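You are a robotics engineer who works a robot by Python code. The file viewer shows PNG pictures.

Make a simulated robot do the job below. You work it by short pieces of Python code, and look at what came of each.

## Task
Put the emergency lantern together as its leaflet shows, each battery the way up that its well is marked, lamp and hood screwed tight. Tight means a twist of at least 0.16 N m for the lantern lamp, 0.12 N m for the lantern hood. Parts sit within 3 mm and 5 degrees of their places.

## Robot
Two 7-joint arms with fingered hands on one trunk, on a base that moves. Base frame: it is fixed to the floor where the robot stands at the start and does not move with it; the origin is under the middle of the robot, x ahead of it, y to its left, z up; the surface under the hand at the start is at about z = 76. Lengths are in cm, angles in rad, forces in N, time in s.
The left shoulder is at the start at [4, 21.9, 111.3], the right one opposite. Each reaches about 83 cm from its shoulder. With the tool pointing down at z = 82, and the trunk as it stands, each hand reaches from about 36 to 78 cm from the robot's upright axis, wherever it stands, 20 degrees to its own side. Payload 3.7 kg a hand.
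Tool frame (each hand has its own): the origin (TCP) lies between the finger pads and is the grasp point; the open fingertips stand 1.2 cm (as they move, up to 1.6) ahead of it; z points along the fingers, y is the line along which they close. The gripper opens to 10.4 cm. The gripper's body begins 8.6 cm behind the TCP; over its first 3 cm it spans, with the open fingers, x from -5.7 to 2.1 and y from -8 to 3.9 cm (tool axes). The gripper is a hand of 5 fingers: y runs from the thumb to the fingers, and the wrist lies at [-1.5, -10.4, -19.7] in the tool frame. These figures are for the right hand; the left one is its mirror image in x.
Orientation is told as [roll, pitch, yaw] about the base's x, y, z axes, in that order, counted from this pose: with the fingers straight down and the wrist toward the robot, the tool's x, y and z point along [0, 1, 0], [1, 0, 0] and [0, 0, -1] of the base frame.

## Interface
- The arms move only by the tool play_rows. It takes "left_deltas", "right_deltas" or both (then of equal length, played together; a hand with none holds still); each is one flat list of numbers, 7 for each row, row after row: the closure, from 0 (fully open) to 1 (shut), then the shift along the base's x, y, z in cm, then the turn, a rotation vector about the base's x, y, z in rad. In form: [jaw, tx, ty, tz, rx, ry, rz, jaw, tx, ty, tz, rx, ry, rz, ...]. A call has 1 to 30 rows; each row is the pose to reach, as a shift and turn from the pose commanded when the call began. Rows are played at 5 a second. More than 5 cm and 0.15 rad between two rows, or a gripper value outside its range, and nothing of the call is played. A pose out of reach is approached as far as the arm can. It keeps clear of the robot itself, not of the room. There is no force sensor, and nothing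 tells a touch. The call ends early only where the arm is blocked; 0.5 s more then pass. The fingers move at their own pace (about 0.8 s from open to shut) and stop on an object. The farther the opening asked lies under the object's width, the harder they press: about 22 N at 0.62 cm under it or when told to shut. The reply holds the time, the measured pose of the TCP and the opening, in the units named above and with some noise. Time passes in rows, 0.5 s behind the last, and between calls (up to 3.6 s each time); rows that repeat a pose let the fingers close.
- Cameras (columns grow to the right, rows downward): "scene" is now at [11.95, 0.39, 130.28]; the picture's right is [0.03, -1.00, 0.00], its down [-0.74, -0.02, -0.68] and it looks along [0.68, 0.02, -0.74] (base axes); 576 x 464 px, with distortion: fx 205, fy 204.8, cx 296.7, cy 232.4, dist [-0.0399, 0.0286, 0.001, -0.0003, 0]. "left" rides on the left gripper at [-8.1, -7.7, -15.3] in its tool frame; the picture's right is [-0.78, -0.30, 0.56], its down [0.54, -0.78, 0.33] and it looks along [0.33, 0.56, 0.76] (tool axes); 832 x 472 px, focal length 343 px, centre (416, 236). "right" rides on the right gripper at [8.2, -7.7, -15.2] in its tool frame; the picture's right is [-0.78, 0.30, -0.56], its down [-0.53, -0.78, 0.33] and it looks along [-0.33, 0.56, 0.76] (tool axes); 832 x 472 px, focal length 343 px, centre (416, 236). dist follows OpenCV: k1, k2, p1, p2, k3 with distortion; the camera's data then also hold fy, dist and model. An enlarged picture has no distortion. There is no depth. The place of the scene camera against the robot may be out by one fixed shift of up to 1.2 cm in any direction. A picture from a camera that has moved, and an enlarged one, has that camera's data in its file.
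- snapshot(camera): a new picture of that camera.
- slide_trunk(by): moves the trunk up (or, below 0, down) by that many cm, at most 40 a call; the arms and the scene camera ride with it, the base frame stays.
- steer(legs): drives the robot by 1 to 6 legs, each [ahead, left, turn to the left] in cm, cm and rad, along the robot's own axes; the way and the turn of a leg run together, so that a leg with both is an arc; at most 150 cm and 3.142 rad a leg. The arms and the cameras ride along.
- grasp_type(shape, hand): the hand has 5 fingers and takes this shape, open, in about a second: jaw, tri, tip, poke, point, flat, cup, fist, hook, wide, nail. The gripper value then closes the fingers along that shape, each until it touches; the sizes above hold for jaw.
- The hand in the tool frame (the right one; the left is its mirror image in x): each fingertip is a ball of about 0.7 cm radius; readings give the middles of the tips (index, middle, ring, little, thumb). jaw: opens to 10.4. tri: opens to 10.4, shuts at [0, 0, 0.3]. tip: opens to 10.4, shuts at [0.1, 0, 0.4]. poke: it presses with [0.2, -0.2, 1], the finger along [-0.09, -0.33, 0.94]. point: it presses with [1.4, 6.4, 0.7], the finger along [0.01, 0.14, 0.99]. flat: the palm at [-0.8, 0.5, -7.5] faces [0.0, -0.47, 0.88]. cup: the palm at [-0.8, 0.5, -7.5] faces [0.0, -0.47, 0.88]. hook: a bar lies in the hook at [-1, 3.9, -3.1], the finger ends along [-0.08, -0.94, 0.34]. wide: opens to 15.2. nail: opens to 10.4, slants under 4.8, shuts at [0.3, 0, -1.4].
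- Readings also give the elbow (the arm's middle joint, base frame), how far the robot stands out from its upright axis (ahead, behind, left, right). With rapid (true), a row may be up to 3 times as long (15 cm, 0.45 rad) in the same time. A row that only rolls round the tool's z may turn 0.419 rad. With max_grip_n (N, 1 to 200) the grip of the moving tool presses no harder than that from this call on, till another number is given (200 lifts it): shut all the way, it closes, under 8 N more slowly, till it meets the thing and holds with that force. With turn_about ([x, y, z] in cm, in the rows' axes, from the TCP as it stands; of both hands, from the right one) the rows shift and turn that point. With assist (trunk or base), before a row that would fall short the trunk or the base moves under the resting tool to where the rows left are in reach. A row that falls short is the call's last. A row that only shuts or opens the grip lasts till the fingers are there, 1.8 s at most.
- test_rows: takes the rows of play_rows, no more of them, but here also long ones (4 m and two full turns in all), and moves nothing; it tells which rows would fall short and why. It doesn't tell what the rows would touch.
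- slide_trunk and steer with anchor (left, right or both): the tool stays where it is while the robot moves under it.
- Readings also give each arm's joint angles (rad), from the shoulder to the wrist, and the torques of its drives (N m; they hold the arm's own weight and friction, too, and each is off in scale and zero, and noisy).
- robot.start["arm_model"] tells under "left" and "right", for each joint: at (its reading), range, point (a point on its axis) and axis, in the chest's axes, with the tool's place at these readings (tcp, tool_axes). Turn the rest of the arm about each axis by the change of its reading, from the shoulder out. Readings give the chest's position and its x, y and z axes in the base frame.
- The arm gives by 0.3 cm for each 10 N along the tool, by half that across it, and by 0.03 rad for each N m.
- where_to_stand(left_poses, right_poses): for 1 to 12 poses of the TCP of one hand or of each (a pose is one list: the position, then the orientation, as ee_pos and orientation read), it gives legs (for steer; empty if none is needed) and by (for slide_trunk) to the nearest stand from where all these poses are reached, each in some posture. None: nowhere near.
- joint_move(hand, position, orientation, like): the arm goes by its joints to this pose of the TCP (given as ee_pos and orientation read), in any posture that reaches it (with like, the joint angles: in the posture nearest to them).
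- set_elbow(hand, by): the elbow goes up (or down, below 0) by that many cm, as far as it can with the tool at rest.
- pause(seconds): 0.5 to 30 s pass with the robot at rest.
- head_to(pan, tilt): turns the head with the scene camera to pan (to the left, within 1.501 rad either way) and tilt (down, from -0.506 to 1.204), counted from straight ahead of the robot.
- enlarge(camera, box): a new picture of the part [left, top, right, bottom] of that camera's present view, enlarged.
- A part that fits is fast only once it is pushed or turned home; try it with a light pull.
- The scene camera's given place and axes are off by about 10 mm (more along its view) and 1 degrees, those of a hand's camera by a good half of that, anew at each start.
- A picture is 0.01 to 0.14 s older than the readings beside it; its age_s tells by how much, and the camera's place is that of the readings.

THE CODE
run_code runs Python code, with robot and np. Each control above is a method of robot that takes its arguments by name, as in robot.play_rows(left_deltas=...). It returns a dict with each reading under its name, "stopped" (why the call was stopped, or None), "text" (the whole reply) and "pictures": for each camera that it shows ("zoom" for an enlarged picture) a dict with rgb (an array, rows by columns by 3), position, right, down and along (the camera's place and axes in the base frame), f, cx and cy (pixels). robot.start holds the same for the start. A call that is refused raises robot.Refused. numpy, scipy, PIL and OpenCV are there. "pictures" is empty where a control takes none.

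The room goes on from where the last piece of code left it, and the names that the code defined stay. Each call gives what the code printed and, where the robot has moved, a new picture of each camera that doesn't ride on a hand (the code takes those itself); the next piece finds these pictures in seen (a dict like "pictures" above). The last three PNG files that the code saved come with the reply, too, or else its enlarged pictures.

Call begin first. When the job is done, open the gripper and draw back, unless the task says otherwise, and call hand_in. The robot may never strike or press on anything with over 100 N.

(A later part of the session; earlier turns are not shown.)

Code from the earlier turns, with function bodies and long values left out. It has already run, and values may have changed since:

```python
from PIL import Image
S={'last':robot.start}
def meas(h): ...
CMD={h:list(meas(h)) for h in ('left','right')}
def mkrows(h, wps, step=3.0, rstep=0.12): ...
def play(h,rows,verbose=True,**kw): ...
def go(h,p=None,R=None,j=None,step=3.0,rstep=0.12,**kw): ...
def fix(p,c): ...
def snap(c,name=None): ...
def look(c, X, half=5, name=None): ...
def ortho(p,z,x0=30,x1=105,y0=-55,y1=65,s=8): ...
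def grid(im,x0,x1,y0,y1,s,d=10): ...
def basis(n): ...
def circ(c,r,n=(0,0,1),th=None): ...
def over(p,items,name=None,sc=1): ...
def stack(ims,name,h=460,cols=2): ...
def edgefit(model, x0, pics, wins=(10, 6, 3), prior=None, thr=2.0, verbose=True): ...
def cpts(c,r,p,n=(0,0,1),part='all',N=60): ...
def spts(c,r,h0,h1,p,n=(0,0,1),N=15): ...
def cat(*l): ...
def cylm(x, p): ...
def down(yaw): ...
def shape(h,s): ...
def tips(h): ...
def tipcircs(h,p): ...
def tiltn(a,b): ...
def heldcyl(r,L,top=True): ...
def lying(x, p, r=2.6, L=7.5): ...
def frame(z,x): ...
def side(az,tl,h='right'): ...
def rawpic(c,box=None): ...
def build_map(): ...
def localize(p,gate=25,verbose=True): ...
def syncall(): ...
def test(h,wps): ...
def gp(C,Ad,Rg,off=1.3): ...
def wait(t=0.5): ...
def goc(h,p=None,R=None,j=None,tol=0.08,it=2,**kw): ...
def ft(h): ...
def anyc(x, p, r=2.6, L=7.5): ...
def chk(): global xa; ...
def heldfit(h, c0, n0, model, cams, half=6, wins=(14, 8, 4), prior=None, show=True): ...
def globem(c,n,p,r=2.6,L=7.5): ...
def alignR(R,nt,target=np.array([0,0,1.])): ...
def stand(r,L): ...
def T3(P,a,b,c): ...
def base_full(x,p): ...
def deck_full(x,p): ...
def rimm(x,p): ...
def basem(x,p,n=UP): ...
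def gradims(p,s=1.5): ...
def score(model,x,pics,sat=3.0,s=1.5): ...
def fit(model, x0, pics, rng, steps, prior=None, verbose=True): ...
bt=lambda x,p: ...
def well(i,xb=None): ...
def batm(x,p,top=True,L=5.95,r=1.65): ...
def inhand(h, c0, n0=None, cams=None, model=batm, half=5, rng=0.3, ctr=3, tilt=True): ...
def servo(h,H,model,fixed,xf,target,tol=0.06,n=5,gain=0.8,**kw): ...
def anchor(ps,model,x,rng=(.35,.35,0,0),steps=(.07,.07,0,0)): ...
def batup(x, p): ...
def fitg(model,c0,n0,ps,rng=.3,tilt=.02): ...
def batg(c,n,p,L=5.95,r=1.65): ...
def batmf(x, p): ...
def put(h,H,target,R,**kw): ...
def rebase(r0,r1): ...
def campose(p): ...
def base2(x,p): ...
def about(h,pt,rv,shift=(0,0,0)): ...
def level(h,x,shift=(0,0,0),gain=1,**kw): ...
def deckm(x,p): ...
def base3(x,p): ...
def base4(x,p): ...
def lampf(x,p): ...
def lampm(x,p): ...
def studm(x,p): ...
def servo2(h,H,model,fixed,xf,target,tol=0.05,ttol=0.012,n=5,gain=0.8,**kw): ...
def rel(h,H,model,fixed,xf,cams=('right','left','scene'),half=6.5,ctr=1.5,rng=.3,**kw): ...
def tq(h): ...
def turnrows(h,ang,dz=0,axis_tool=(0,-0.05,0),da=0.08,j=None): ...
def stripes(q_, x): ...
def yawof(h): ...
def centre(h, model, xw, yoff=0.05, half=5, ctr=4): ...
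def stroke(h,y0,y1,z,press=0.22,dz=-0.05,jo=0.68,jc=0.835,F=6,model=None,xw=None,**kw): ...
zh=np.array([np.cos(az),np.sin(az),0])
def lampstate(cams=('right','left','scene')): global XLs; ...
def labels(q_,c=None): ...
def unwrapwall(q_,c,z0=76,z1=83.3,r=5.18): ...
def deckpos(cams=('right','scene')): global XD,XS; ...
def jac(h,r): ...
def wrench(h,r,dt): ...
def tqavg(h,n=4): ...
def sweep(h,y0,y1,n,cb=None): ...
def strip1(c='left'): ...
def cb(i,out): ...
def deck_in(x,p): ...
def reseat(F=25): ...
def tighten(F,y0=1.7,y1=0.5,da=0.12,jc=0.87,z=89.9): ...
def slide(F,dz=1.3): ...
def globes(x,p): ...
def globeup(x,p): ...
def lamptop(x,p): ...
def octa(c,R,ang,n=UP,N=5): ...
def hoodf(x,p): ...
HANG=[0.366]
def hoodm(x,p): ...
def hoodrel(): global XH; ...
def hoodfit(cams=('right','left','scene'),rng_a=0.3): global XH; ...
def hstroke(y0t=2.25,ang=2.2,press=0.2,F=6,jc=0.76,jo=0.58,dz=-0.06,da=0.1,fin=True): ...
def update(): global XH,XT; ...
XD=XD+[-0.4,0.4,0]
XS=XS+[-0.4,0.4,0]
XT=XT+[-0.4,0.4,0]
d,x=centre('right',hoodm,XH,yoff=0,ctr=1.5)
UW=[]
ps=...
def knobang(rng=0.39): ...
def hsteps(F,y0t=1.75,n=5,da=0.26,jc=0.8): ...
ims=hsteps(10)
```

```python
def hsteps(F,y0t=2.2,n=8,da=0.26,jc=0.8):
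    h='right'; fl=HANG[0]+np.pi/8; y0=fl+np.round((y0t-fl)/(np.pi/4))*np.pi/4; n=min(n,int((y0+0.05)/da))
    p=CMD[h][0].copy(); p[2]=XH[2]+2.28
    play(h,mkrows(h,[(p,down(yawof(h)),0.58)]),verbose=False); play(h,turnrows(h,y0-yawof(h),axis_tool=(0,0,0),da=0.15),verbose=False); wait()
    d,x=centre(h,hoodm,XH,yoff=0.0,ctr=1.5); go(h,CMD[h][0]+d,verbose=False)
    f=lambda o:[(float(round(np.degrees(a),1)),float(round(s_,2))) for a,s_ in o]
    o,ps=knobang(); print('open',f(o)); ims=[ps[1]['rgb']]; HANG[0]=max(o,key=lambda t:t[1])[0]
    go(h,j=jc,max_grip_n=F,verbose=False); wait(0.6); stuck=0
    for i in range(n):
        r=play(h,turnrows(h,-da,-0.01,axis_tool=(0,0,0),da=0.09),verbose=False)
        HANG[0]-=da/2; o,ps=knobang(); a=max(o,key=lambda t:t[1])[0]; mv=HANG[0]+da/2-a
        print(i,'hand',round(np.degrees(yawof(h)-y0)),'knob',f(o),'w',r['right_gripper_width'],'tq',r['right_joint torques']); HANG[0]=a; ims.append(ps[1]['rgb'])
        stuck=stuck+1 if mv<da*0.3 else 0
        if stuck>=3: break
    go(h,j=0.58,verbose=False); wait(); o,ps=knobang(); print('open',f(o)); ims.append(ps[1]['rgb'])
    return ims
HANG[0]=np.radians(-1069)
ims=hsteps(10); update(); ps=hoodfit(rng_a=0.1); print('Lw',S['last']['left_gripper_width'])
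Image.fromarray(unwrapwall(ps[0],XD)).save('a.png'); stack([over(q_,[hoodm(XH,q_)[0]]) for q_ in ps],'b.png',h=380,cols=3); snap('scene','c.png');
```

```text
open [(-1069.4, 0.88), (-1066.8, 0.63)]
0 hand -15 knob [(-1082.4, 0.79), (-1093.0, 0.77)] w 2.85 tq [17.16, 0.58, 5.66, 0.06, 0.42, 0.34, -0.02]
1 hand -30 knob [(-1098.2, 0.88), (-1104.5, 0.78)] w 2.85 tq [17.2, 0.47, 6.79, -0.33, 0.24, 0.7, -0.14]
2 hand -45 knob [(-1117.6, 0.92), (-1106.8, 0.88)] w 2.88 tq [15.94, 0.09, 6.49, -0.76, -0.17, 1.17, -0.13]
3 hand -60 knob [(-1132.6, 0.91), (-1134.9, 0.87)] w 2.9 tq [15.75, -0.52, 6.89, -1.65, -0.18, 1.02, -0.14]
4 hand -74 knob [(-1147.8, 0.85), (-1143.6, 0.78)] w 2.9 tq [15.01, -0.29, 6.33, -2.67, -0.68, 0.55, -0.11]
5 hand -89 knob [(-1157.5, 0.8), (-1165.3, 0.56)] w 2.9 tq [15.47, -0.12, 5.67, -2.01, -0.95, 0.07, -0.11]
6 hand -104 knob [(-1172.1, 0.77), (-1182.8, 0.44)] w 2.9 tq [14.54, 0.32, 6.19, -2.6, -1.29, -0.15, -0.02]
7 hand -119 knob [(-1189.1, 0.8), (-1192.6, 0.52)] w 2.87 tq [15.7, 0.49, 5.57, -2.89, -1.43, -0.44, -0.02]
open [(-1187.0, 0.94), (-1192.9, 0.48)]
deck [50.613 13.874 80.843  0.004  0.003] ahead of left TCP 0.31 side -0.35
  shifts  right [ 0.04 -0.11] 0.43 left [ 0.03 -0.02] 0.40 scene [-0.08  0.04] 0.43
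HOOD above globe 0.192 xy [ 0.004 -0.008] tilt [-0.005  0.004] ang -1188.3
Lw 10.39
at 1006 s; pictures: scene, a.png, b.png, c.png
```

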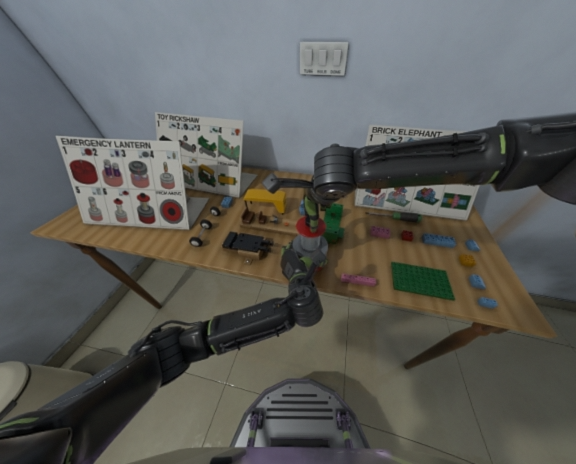

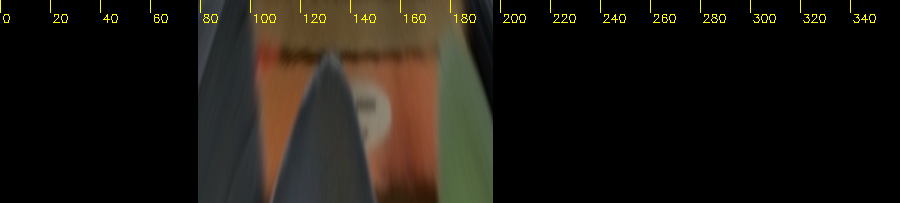

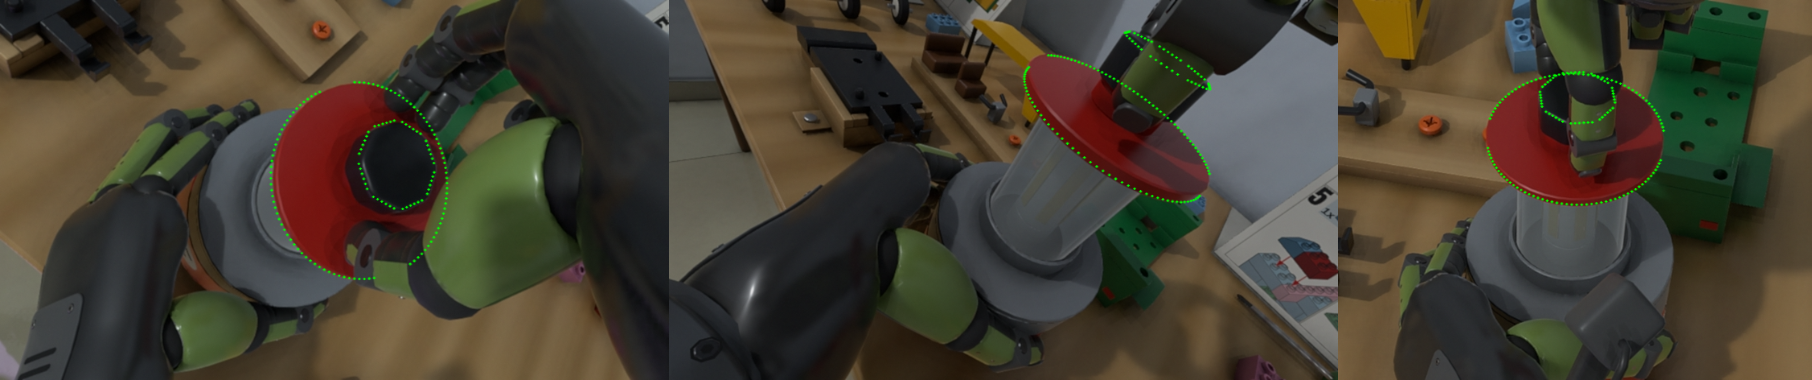

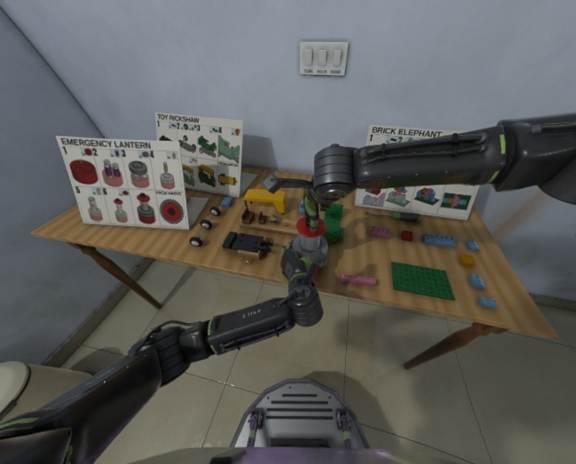

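```python
for _ in range(2):
    a0=HANG[0]; ims=hsteps(10); moved=np.degrees(a0-HANG[0]); update(); ps=hoodfit(rng_a=0.1); print('moved',round(moved),'Lw',S['last']['left_gripper_width'])
    if moved<90: break
Image.fromarray(unwrapwall(ps[0],XD)).save('a.png'); stack([over(q_,[hoodm(XH,q_)[0]]) for q_ in ps],'b.png',h=380,cols=3); snap('scene','c.png');
```

```text
open [(-1185.9, 0.87), (-1165.9, 0.48)]
0 hand -15 knob [(-1200.2, 0.82), (-1214.2, 0.55)] w 2.77 tq [16.17, -0.29, 4.85, 0.66, 0.7, 0.34, -0.04]
1 hand -30 knob [(-1215.0, 0.8), (-1225.1, 0.77)] w 2.77 tq [17.18, -0.66, 5.67, 0.47, 0.75, 0.74, -0.06]
2 hand -45 knob [(-1229.6, 0.88), (-1238.2, 0.77)] w 2.77 tq [16.22, -1.32, 6.61, -0.14, 0.85, 0.67, -0.02]
3 hand -60 knob [(-1240.3, 0.87), (-1234.7, 0.82)] w 2.79 tq [16.25, -0.82, 6.66, -0.04, 0.47, 1.26, 0.03]
4 hand -74 knob [(-1253.8, 0.86), (-1245.8, 0.84)] w 2.85 tq [15.66, -1.31, 7.16, -0.28, 0.17, 1.34, 0.11]
5 hand -89 knob [(-1251.2, 0.83), (-1246.1, 0.82)] w 2.62 tq [14.81, -1.05, 5.86, -0.46, -0.14, 0.69, 0.0]
6 hand -104 knob [(-1252.1, 0.85), (-1251.0, 0.68)] w 2.45 tq [14.28, -2.17, 5.53, -0.86, -0.09, 0.51, 0.01]
7 hand -119 knob [(-1259.5, 0.82), (-1261.4, 0.44)] w 2.3 tq [13.95, -2.2, 6.67, 0.02, -0.27, 0.65, 0.21]
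open [(-1257.4, 0.56), (-1267.0, 0.41)]
deck [51.012 13.617 80.81   0.007 -0.017] ahead of left TCP 0.91 side -0.52
  shifts  right [-0.05 -0.01] 0.51 left [0.07 0.06] 0.44 scene [-0.1   0.07] 0.48
HOOD above globe 0.178 xy [-0.044 -0.089] tilt [-0.015  0.004] ang -1258.3
moved 71 Lw 9.97
at 1024 s; pictures: scene, a.png, b.png, c.png
```

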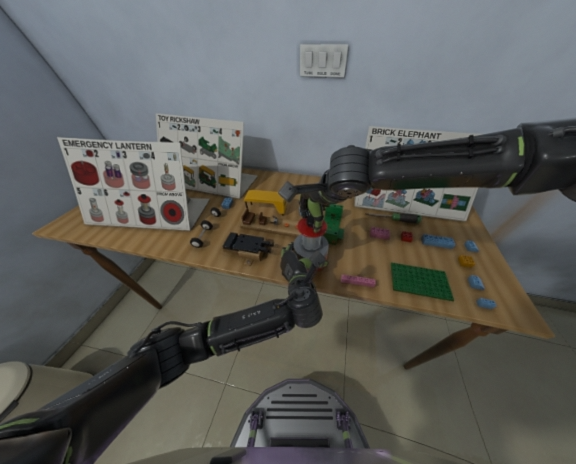

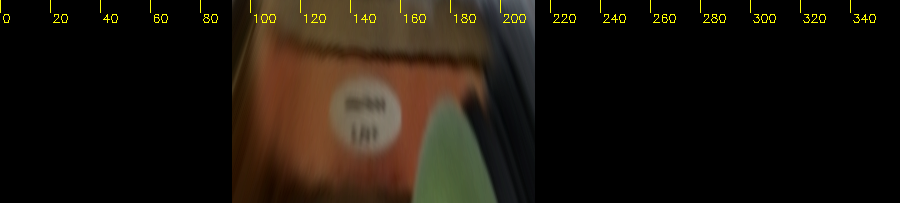

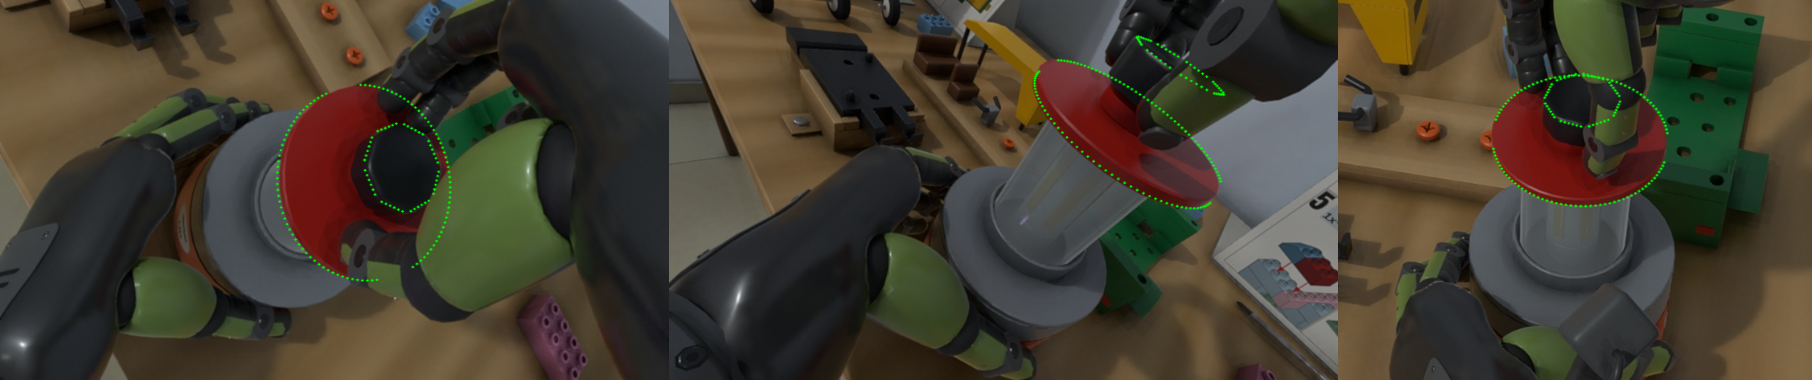

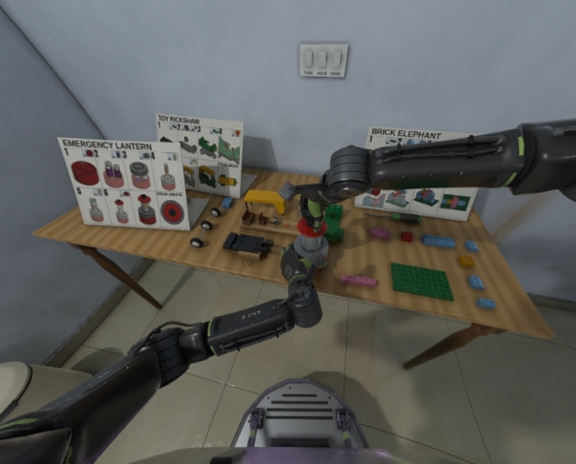

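```python
import inspect
go('right',j=0.45,verbose=False)
go('right',CMD['right'][0]+[0,0,3],verbose=False)
go('right',R=down(1.0),verbose=False); wait()
ps=update(); print(XD)
reseat()
ps=update(); print(XD, meas('left')[0], (XD-meas('left')[0])@zh)
stack([p['rgb'] for p in ps],'a.png')
```

```text
deck [51.381 13.28  80.983  0.008  0.001] ahead of left TCP 1.36 side -0.52
[51.381 13.28  80.86 ]
left 10.93 [ 5.88  5.22  5.29  5.12 -6.41]
deck [51.715 12.86  80.865  0.001  0.002] ahead of left TCP 0.24 side -0.41
[51.715 12.86  80.86 ] [51.75 13.33 79.63] 0.23657210574817236
at 1034 s; pictures: scene, a.png
```

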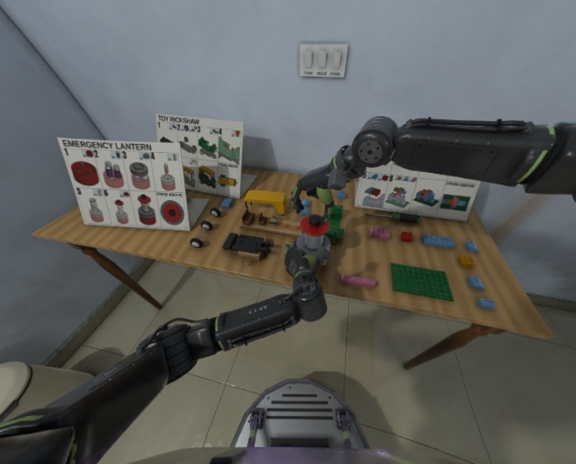

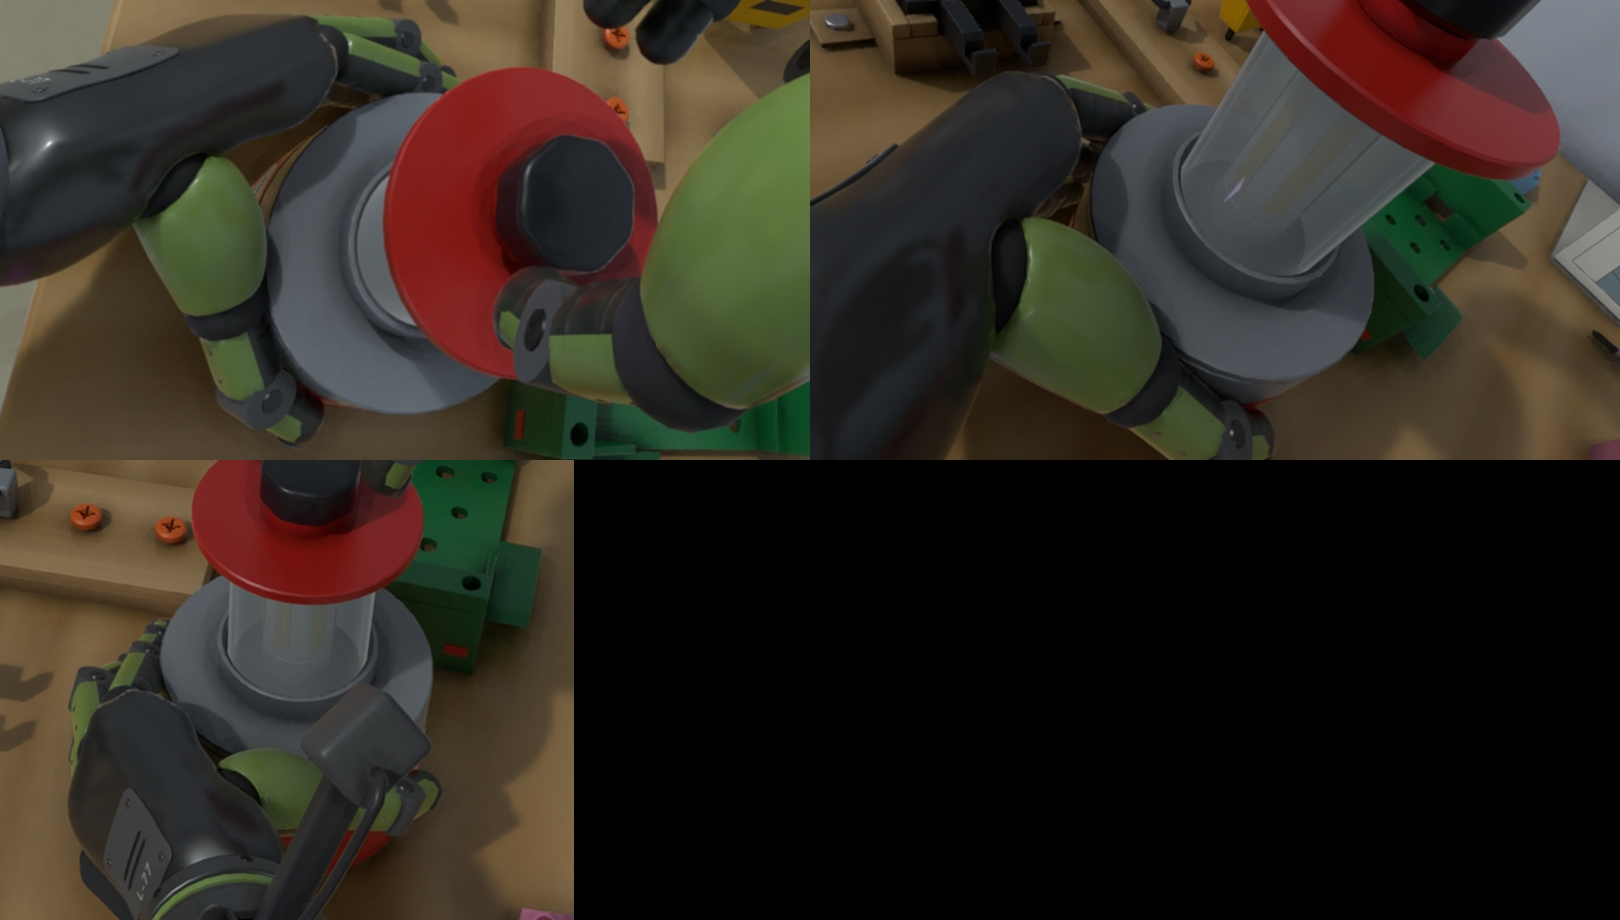

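```python
go('left',CMD['left'][0]-1.5*zh,step=0.25,verbose=False); wait()
d=-1.5*zh; XD=XD+d; XS=XS+d; XT=XT+d; XH[:3]+=d
ps=update(); ps=update()
ps=hoodfit(rng_a=0.35)
print(XD,XT,XH, np.degrees(HANG[0]))
stack([p['rgb'] for p in ps],'a.png')
```

```text
deck [51.062 13.204 80.893 -0.002  0.   ] ahead of left TCP 0.81 side -0.59
deck [51.083 13.192 80.942 -0.013  0.004] ahead of left TCP 0.83 side -0.58
  shifts  right [ 0.08 -0.02] 0.41 left [0.04 0.01] 0.43 scene [-0.01 -0.06] 0.47
HOOD above globe 0.221 xy [-0.098 -0.01 ] tilt [-0.001  0.001] ang -1243.2
[51.083 13.192 80.86 ] [51.16  13.256 90.649] [51.063 13.245 90.921 -0.001  0.001] -1243.2427678749657
at 1036 s; pictures: scene, a.png
```

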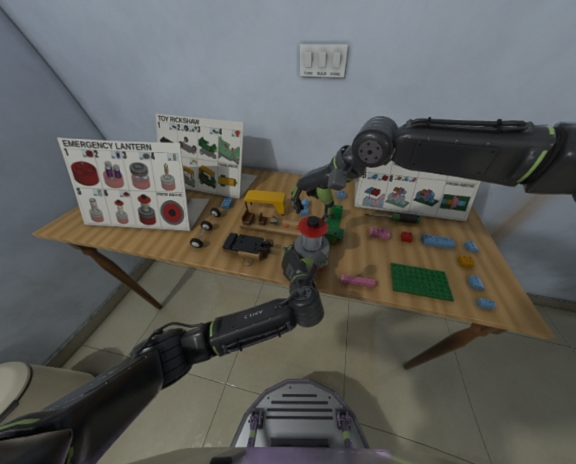

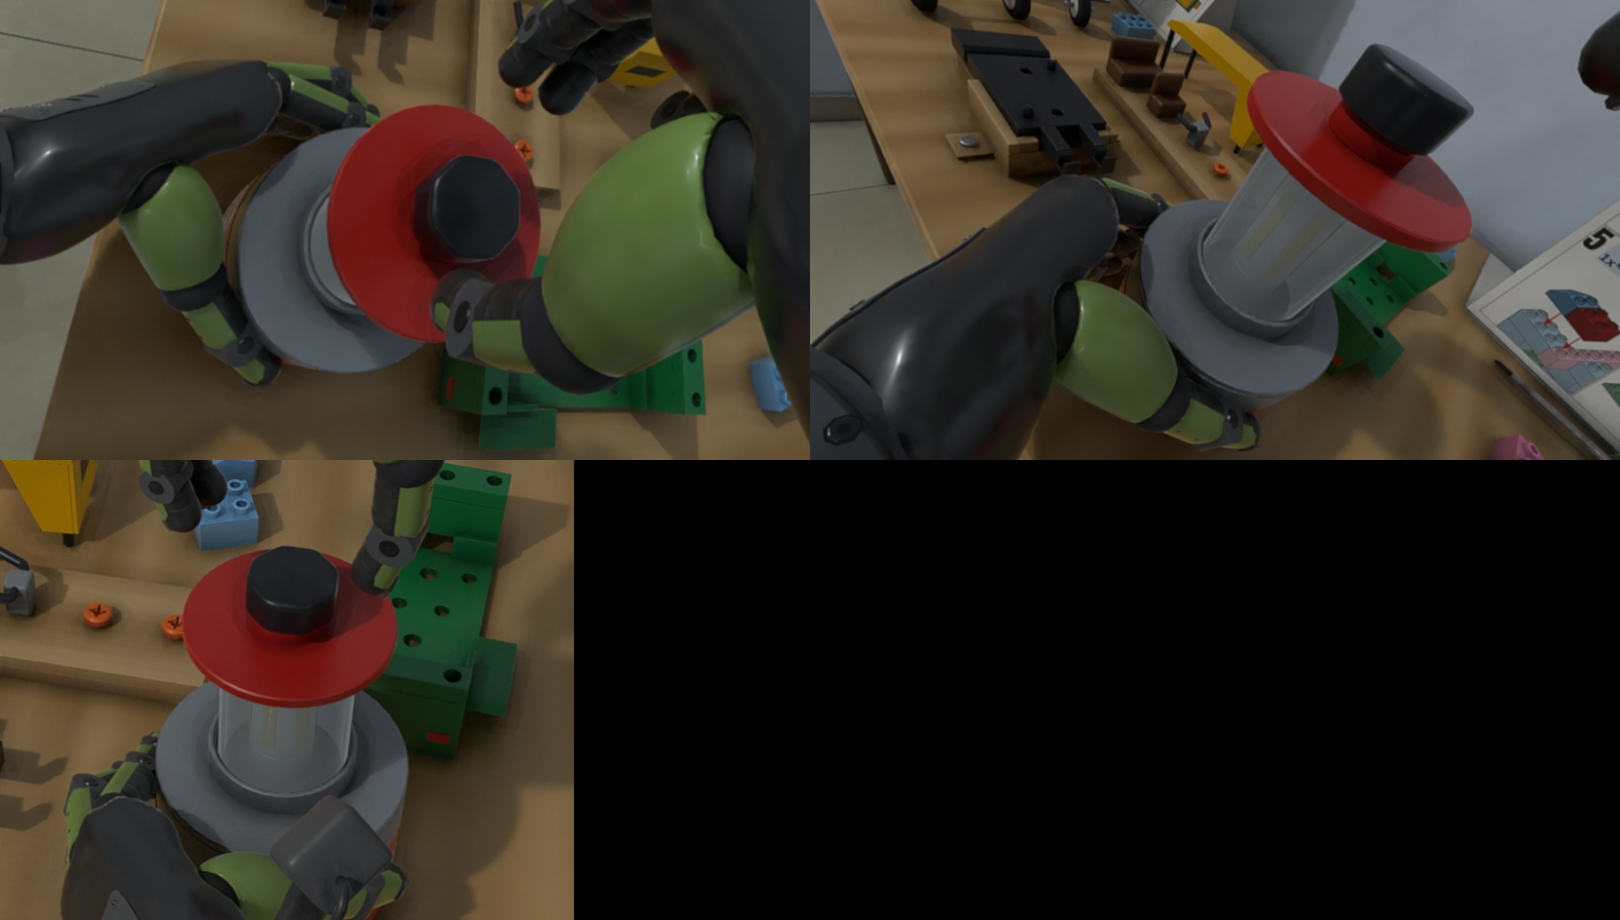

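```python
p,R=meas('left'); ahead=(XD-p)@zh; sd=(XD-p)@R[:,1]
go('left',j=0.2,verbose=False); go('left',CMD['left'][0]+(ahead-0.1)*zh+(sd+0.35)*CMD['left'][1][:,1],step=0.3,verbose=False)
go('left',j=0.45,max_grip_n=30,verbose=False); wait(2.0); print('left',S['last']['left_gripper_width'],np.array(S['last']['left_fingertips'])[:,1])
ps=update(); ps=update()
ps=hoodfit(rng_a=0.39)
o,pp=knobang(); print([(np.degrees(a),s) for a,s in o])
w=[unwrapwall(look(c,XD-[0,0,1],8),XD) for c in ('right','scene','left')]
from PIL import Image
Image.fromarray(np.vstack(w)).save('w.png')
stack([p['rgb'] for p in ps],'a.png')
```

```text
left 10.23 [ 6.    5.24  4.87  4.52 -6.28]
deck [51.542 12.886 80.875  0.005 -0.002] ahead of left TCP 0.86 side -0.39
deck [51.55  12.874 80.879 -0.001  0.006] ahead of left TCP 0.87 side -0.39
  shifts  right [ 0.   -0.09] 0.45 left [0.   0.02] 0.43 scene [-0.    0.08] 0.47
HOOD above globe 0.254 xy [-0.133 -0.026] tilt [-0.004  0.003] ang -1242.8
[(np.float64(-1248.9324724077073), np.float64(0.9475263290233081)), (np.float64(-1248.2779565114452), np.float64(0.9339348407232901))]
at 1042 s; pictures: scene, w.png, a.png
```

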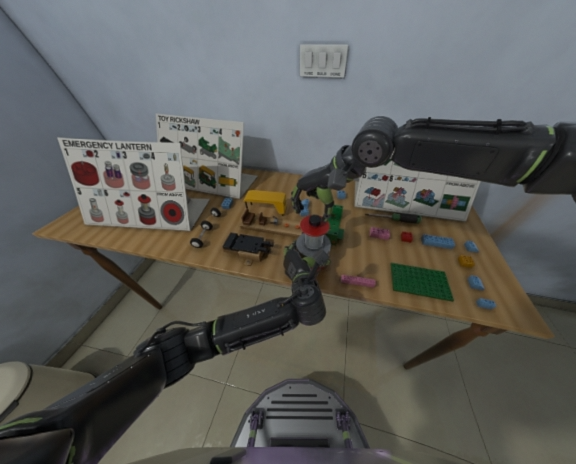

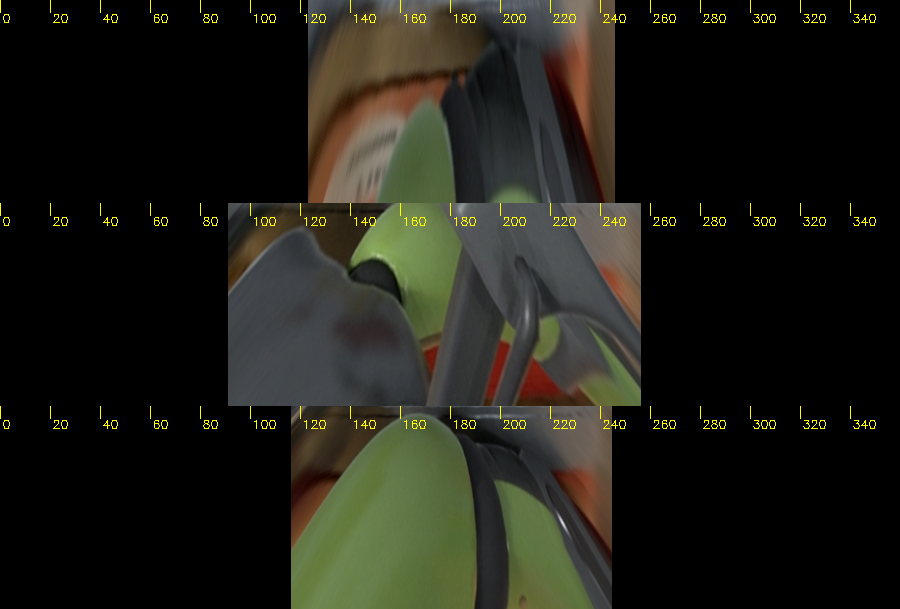

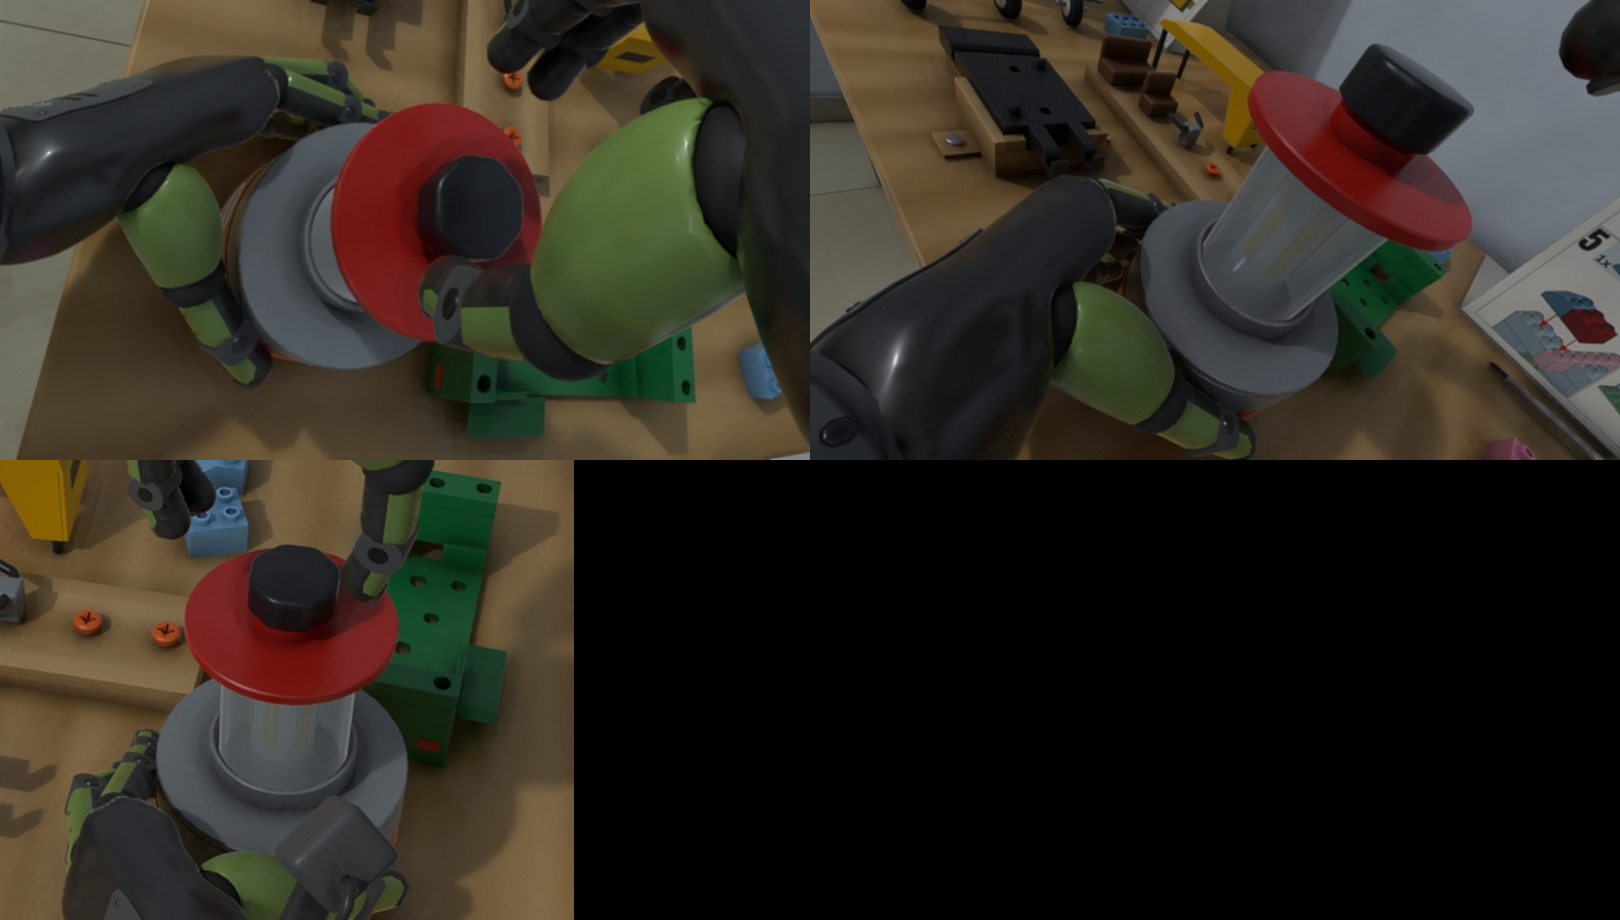

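```python
reseat(); ps=update()
go('left',CMD['left'][0]-2.5*zh,step=0.3,verbose=False); wait()
d=-2.0*zh; XD=XD+d; XS=XS+d; XT=XT+d; XH[:3]+=d
ps=update(); ps=update()
reseat(); ps=update(); ps=update()
ps=hoodfit(rng_a=0.39)
o,pp=knobang(); print([(np.degrees(a),s) for a,s in o])
w=[unwrapwall(look(c,XD-[0,0,1],8),XD) for c in ('right',)]
Image.fromarray(np.vstack(w)).save('w.png')
stack([p['rgb'] for p in ps],'a.png')
```

```text
left 9.97 [ 5.34  5.25  5.14  4.71 -5.88]
deck [52.176 12.498 80.954 -0.     0.002] ahead of left TCP 0.21 side -0.42
deck [50.057 13.799 80.863  0.01   0.002] ahead of left TCP 0.23 side -0.35
deck [50.161 13.754 80.843 -0.013  0.002] ahead of left TCP 0.35 side -0.33
left 10.92 [ 5.89  5.34  5.17  5.02 -6.41]
deck [50.424 13.405 80.886 -0.012  0.006] ahead of left TCP 0.31 side -0.45
deck [50.426 13.405 80.892 -0.012  0.005] ahead of left TCP 0.31 side -0.45
  shifts  right [ 0.12 -0.1 ] 0.36 left [0.05 0.07] 0.41 scene [0.04 0.01] 0.43
HOOD above globe 0.216 xy [-0.127  0.021] tilt [0.002 0.002] ang -1239.5
[(np.float64(-1244.2873113688074), np.float64(0.9547887963726757)), (np.float64(-1245.4377058010418), np.float64(0.9352330864999382))]
at 1056 s; pictures: scene, w.png, a.png
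```

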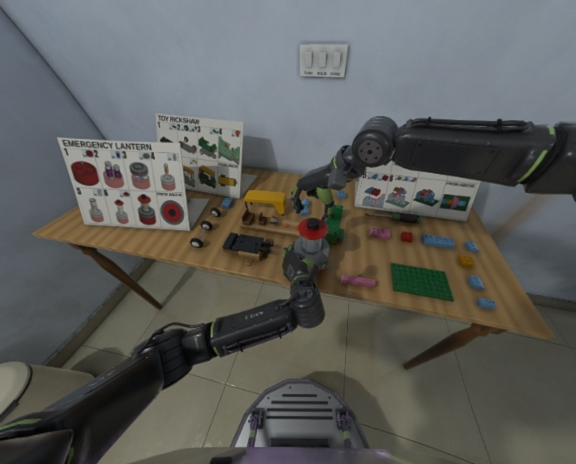

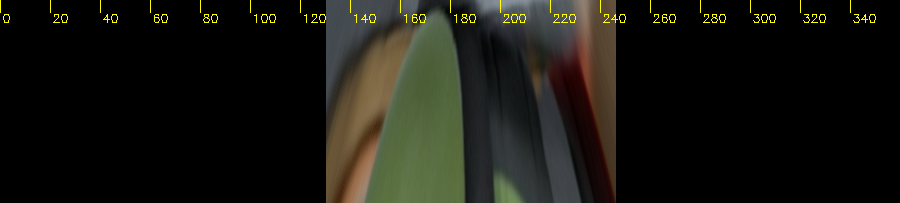

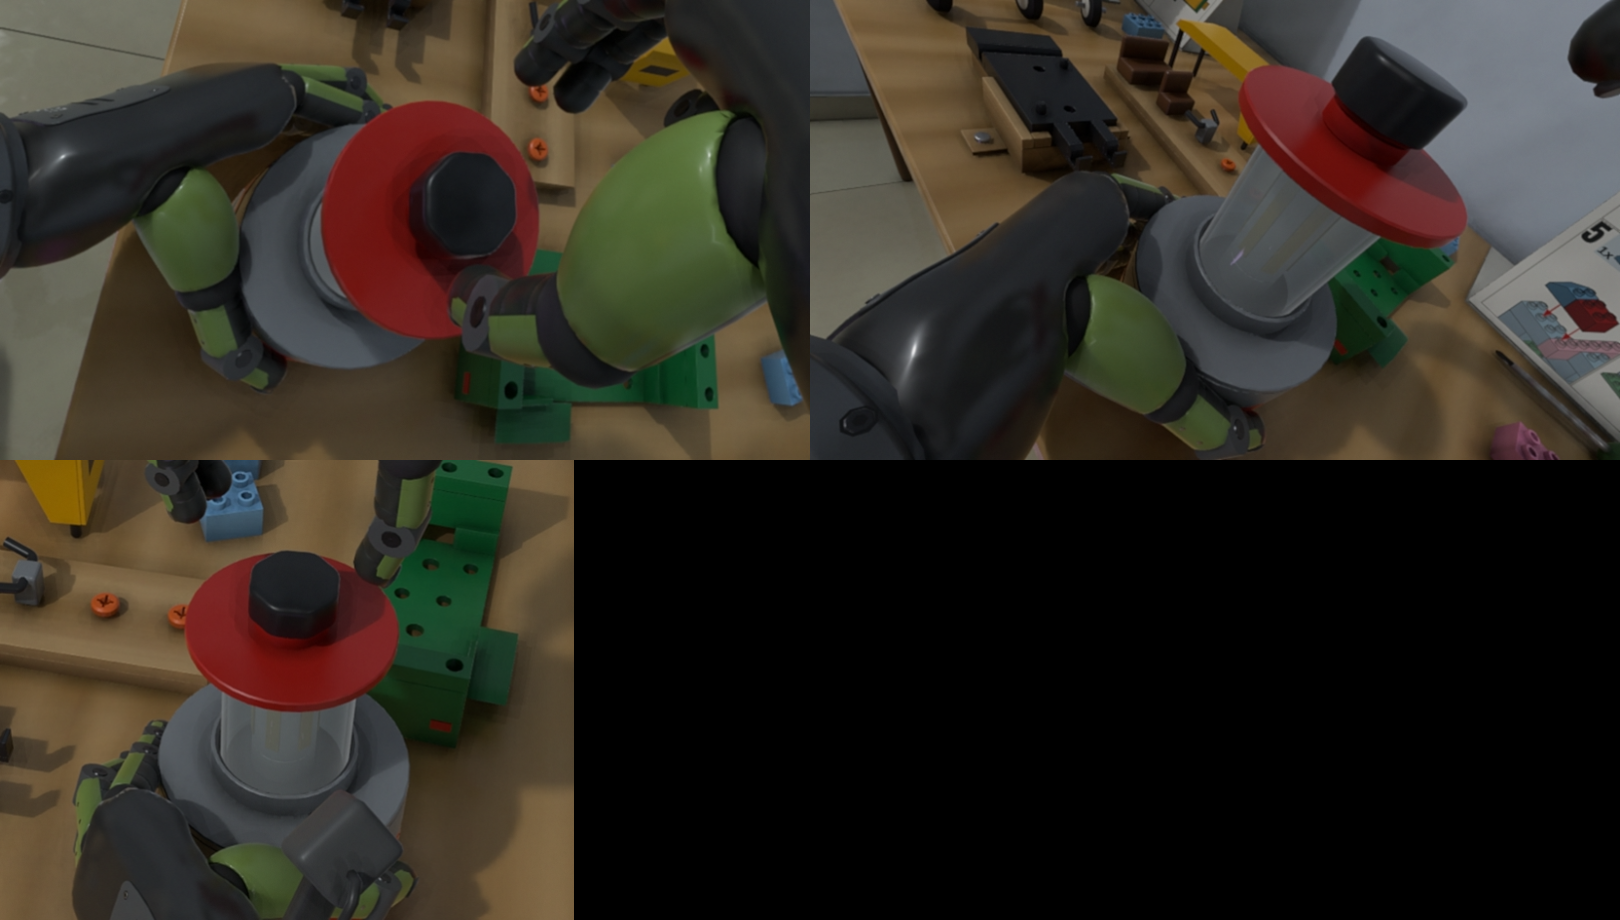

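```python
h='right'
go(h,[XH[0],XH[1],CMD[h][0][2]],verbose=False); wait()
d,x=centre(h,hoodm,XH,yoff=0,ctr=1.5); print(d,x)
go(h,CMD[h][0]+d,verbose=False)
go(h,[CMD[h][0][0],CMD[h][0][1],93.2],step=1.0,verbose=False); wait()
ims=hsteps(14,y0t=1.6,n=3)
print(S['last']['left_gripper_width'])
stack(ims,'a.png',h=330,cols=3)
```

```text
[-0.123 -0.295  0.   ] [50.237 13.395 90.916]
open [(-1247.7, 0.94), (-1245.1, 0.92)]
0 hand -15 knob [(-1248.6, 0.9), (-1248.8, 0.85)] w 2.5 tq [14.82, -0.72, 6.48, -0.25, 0.49, 0.27, 0.08]
1 hand -30 knob [(-1262.7, 0.83), (-1252.4, 0.9)] w 2.43 tq [13.98, -0.54, 5.12, -0.14, 0.15, 0.03, -0.06]
2 hand -45 knob [(-1258.0, 0.75), (-1245.4, 0.37)] w 2.42 tq [14.01, 0.23, 4.62, -1.52, -0.33, -0.54, -0.02]
open [(-1254.0, 0.77), (-1246.5, 0.53)]
9.73
at 1069 s; pictures: scene, a.png
```

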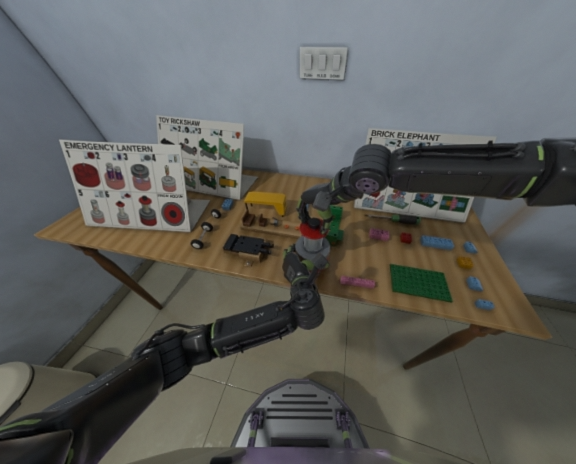

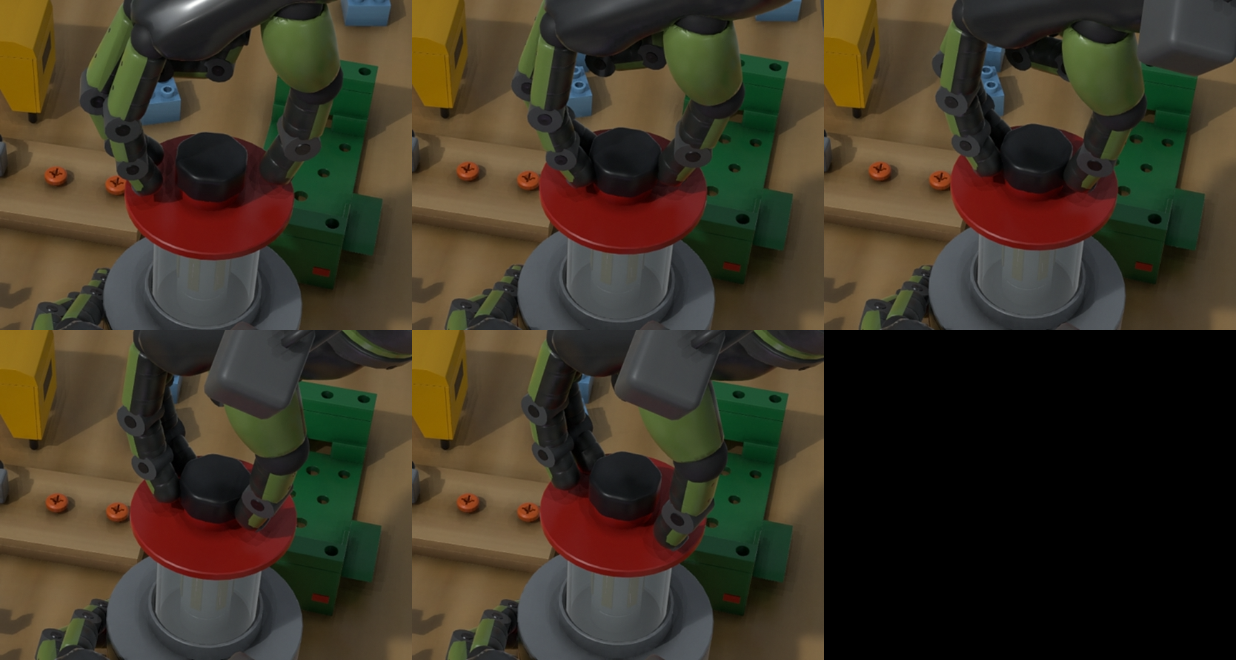

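```python
h='right'
go(h,j=0.45,verbose=False); go(h,CMD[h][0]+[0,0,3],verbose=False); go(h,R=down(1.2),verbose=False); wait()
ps=update(); ps=update(); reseat(); ps=update(); ps=update()
ps=hoodfit(rng_a=0.39)
o,pp=knobang(); print([(np.degrees(a),s) for a,s in o]); HANG[0]=o[0][0]
go(h,[XH[0],XH[1],CMD[h][0][2]],verbose=False); wait()
d,x=centre(h,hoodm,XH,yoff=0,ctr=1.5); go(h,CMD[h][0]+d,verbose=False)
go(h,[CMD[h][0][0],CMD[h][0][1],93.35],step=1.0,verbose=False); go(h,j=0.58,verbose=False); wait()
d,x=centre(h,hoodm,XH,yoff=0,ctr=1.5); go(h,CMD[h][0]+d,verbose=False); print(d,x)
stack([p['rgb'] for p in ps]+[look('right',XH[:3]+[0,0,2],5)['rgb']],'a.png')
```

```text
deck [51.364 12.799 80.959 -0.01  -0.013] ahead of left TCP 1.4 side -0.52
deck [51.373 12.781 80.913 -0.016 -0.   ] ahead of left TCP 1.42 side -0.53
left 9.84 [ 6.04  5.57  5.32  5.08 -5.85]
deck [52.071 12.186 80.846  0.003 -0.004] ahead of left TCP 0.5 side -0.44
deck [52.414 12.584 80.939 -0.016 -0.007] ahead of left TCP 0.56 side 0.08
  shifts  right [0.02 0.05] 0.47 left [-0.2  -0.02] 0.42 scene [-0.1   0.02] 0.44
HOOD above globe 0.316 xy [-0.191 -0.037] tilt [-0.002 -0.002] ang -1249.3
[(np.float64(-1247.752817802007), np.float64(0.7846106584368048)), (np.float64(-1250.731802413538), np.float64(0.9366806294388288))]
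[ 0.272 -0.402  0.   ] [52.602 12.088 91.016]
at 1084 s; pictures: scene, a.png
```

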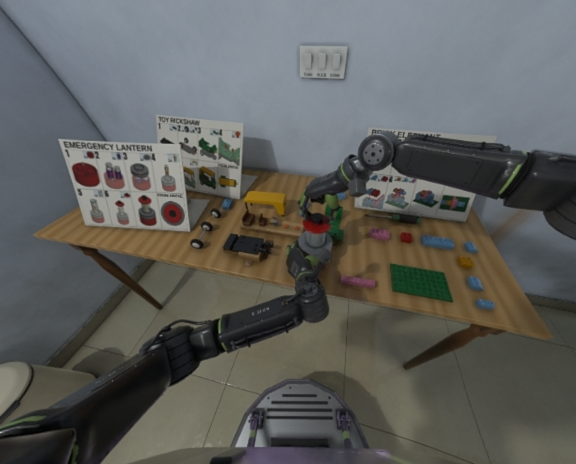

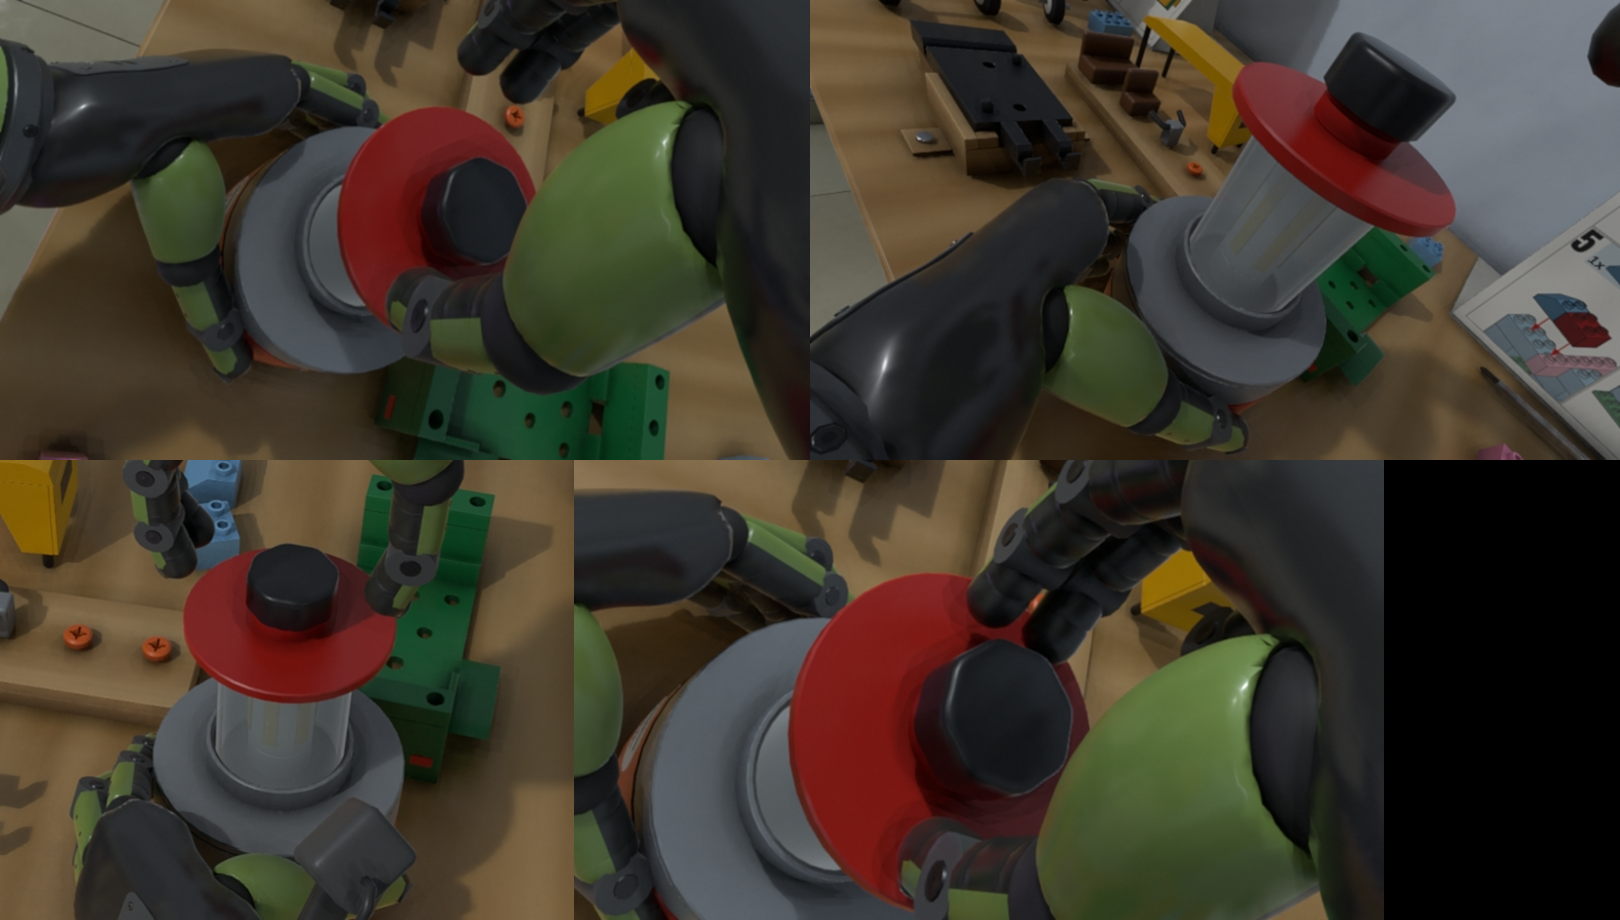

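```python
h='right'
go(h,j=0.45,verbose=False); go(h,CMD[h][0]+[0,0,3.5],verbose=False); go(h,R=down(0.9),verbose=False)
go('left',j=0.2,verbose=False); wait()
d=np.array([52.6-XD[0],12.1-XD[1],0]); XD=XD+d; XS=XS+d; XT=XT+d; XH[:3]+=d
ps=update(); ps=update(); print(XD,XT,XH)
ps=hoodfit(rng_a=0.39)
q=look('right',[56,9,77],9); q2=look('scene',[56,9,77],9)
stack([p['rgb'] for p in ps]+[q['rgb'],q2['rgb']],'a.png')
```

```text
deck [52.937 11.822 80.883  0.004 -0.002] ahead of left TCP 1.57 side -0.23
deck [52.939 11.822 80.863  0.006 -0.   ] ahead of left TCP 1.57 side -0.22
[52.939 11.822 80.86 ] [53.017 11.886 90.649] [52.825 11.849 91.016 -0.002 -0.002]
  shifts  right [ 0. -0.] 0.45 left [-0.    0.01] 0.46 scene [-0.08  0.02] 0.48
HOOD above globe 0.166 xy [-0.088 -0.086] tilt [-0.007  0.007] ang -1244.1
at 1089 s; pictures: scene, a.png
```

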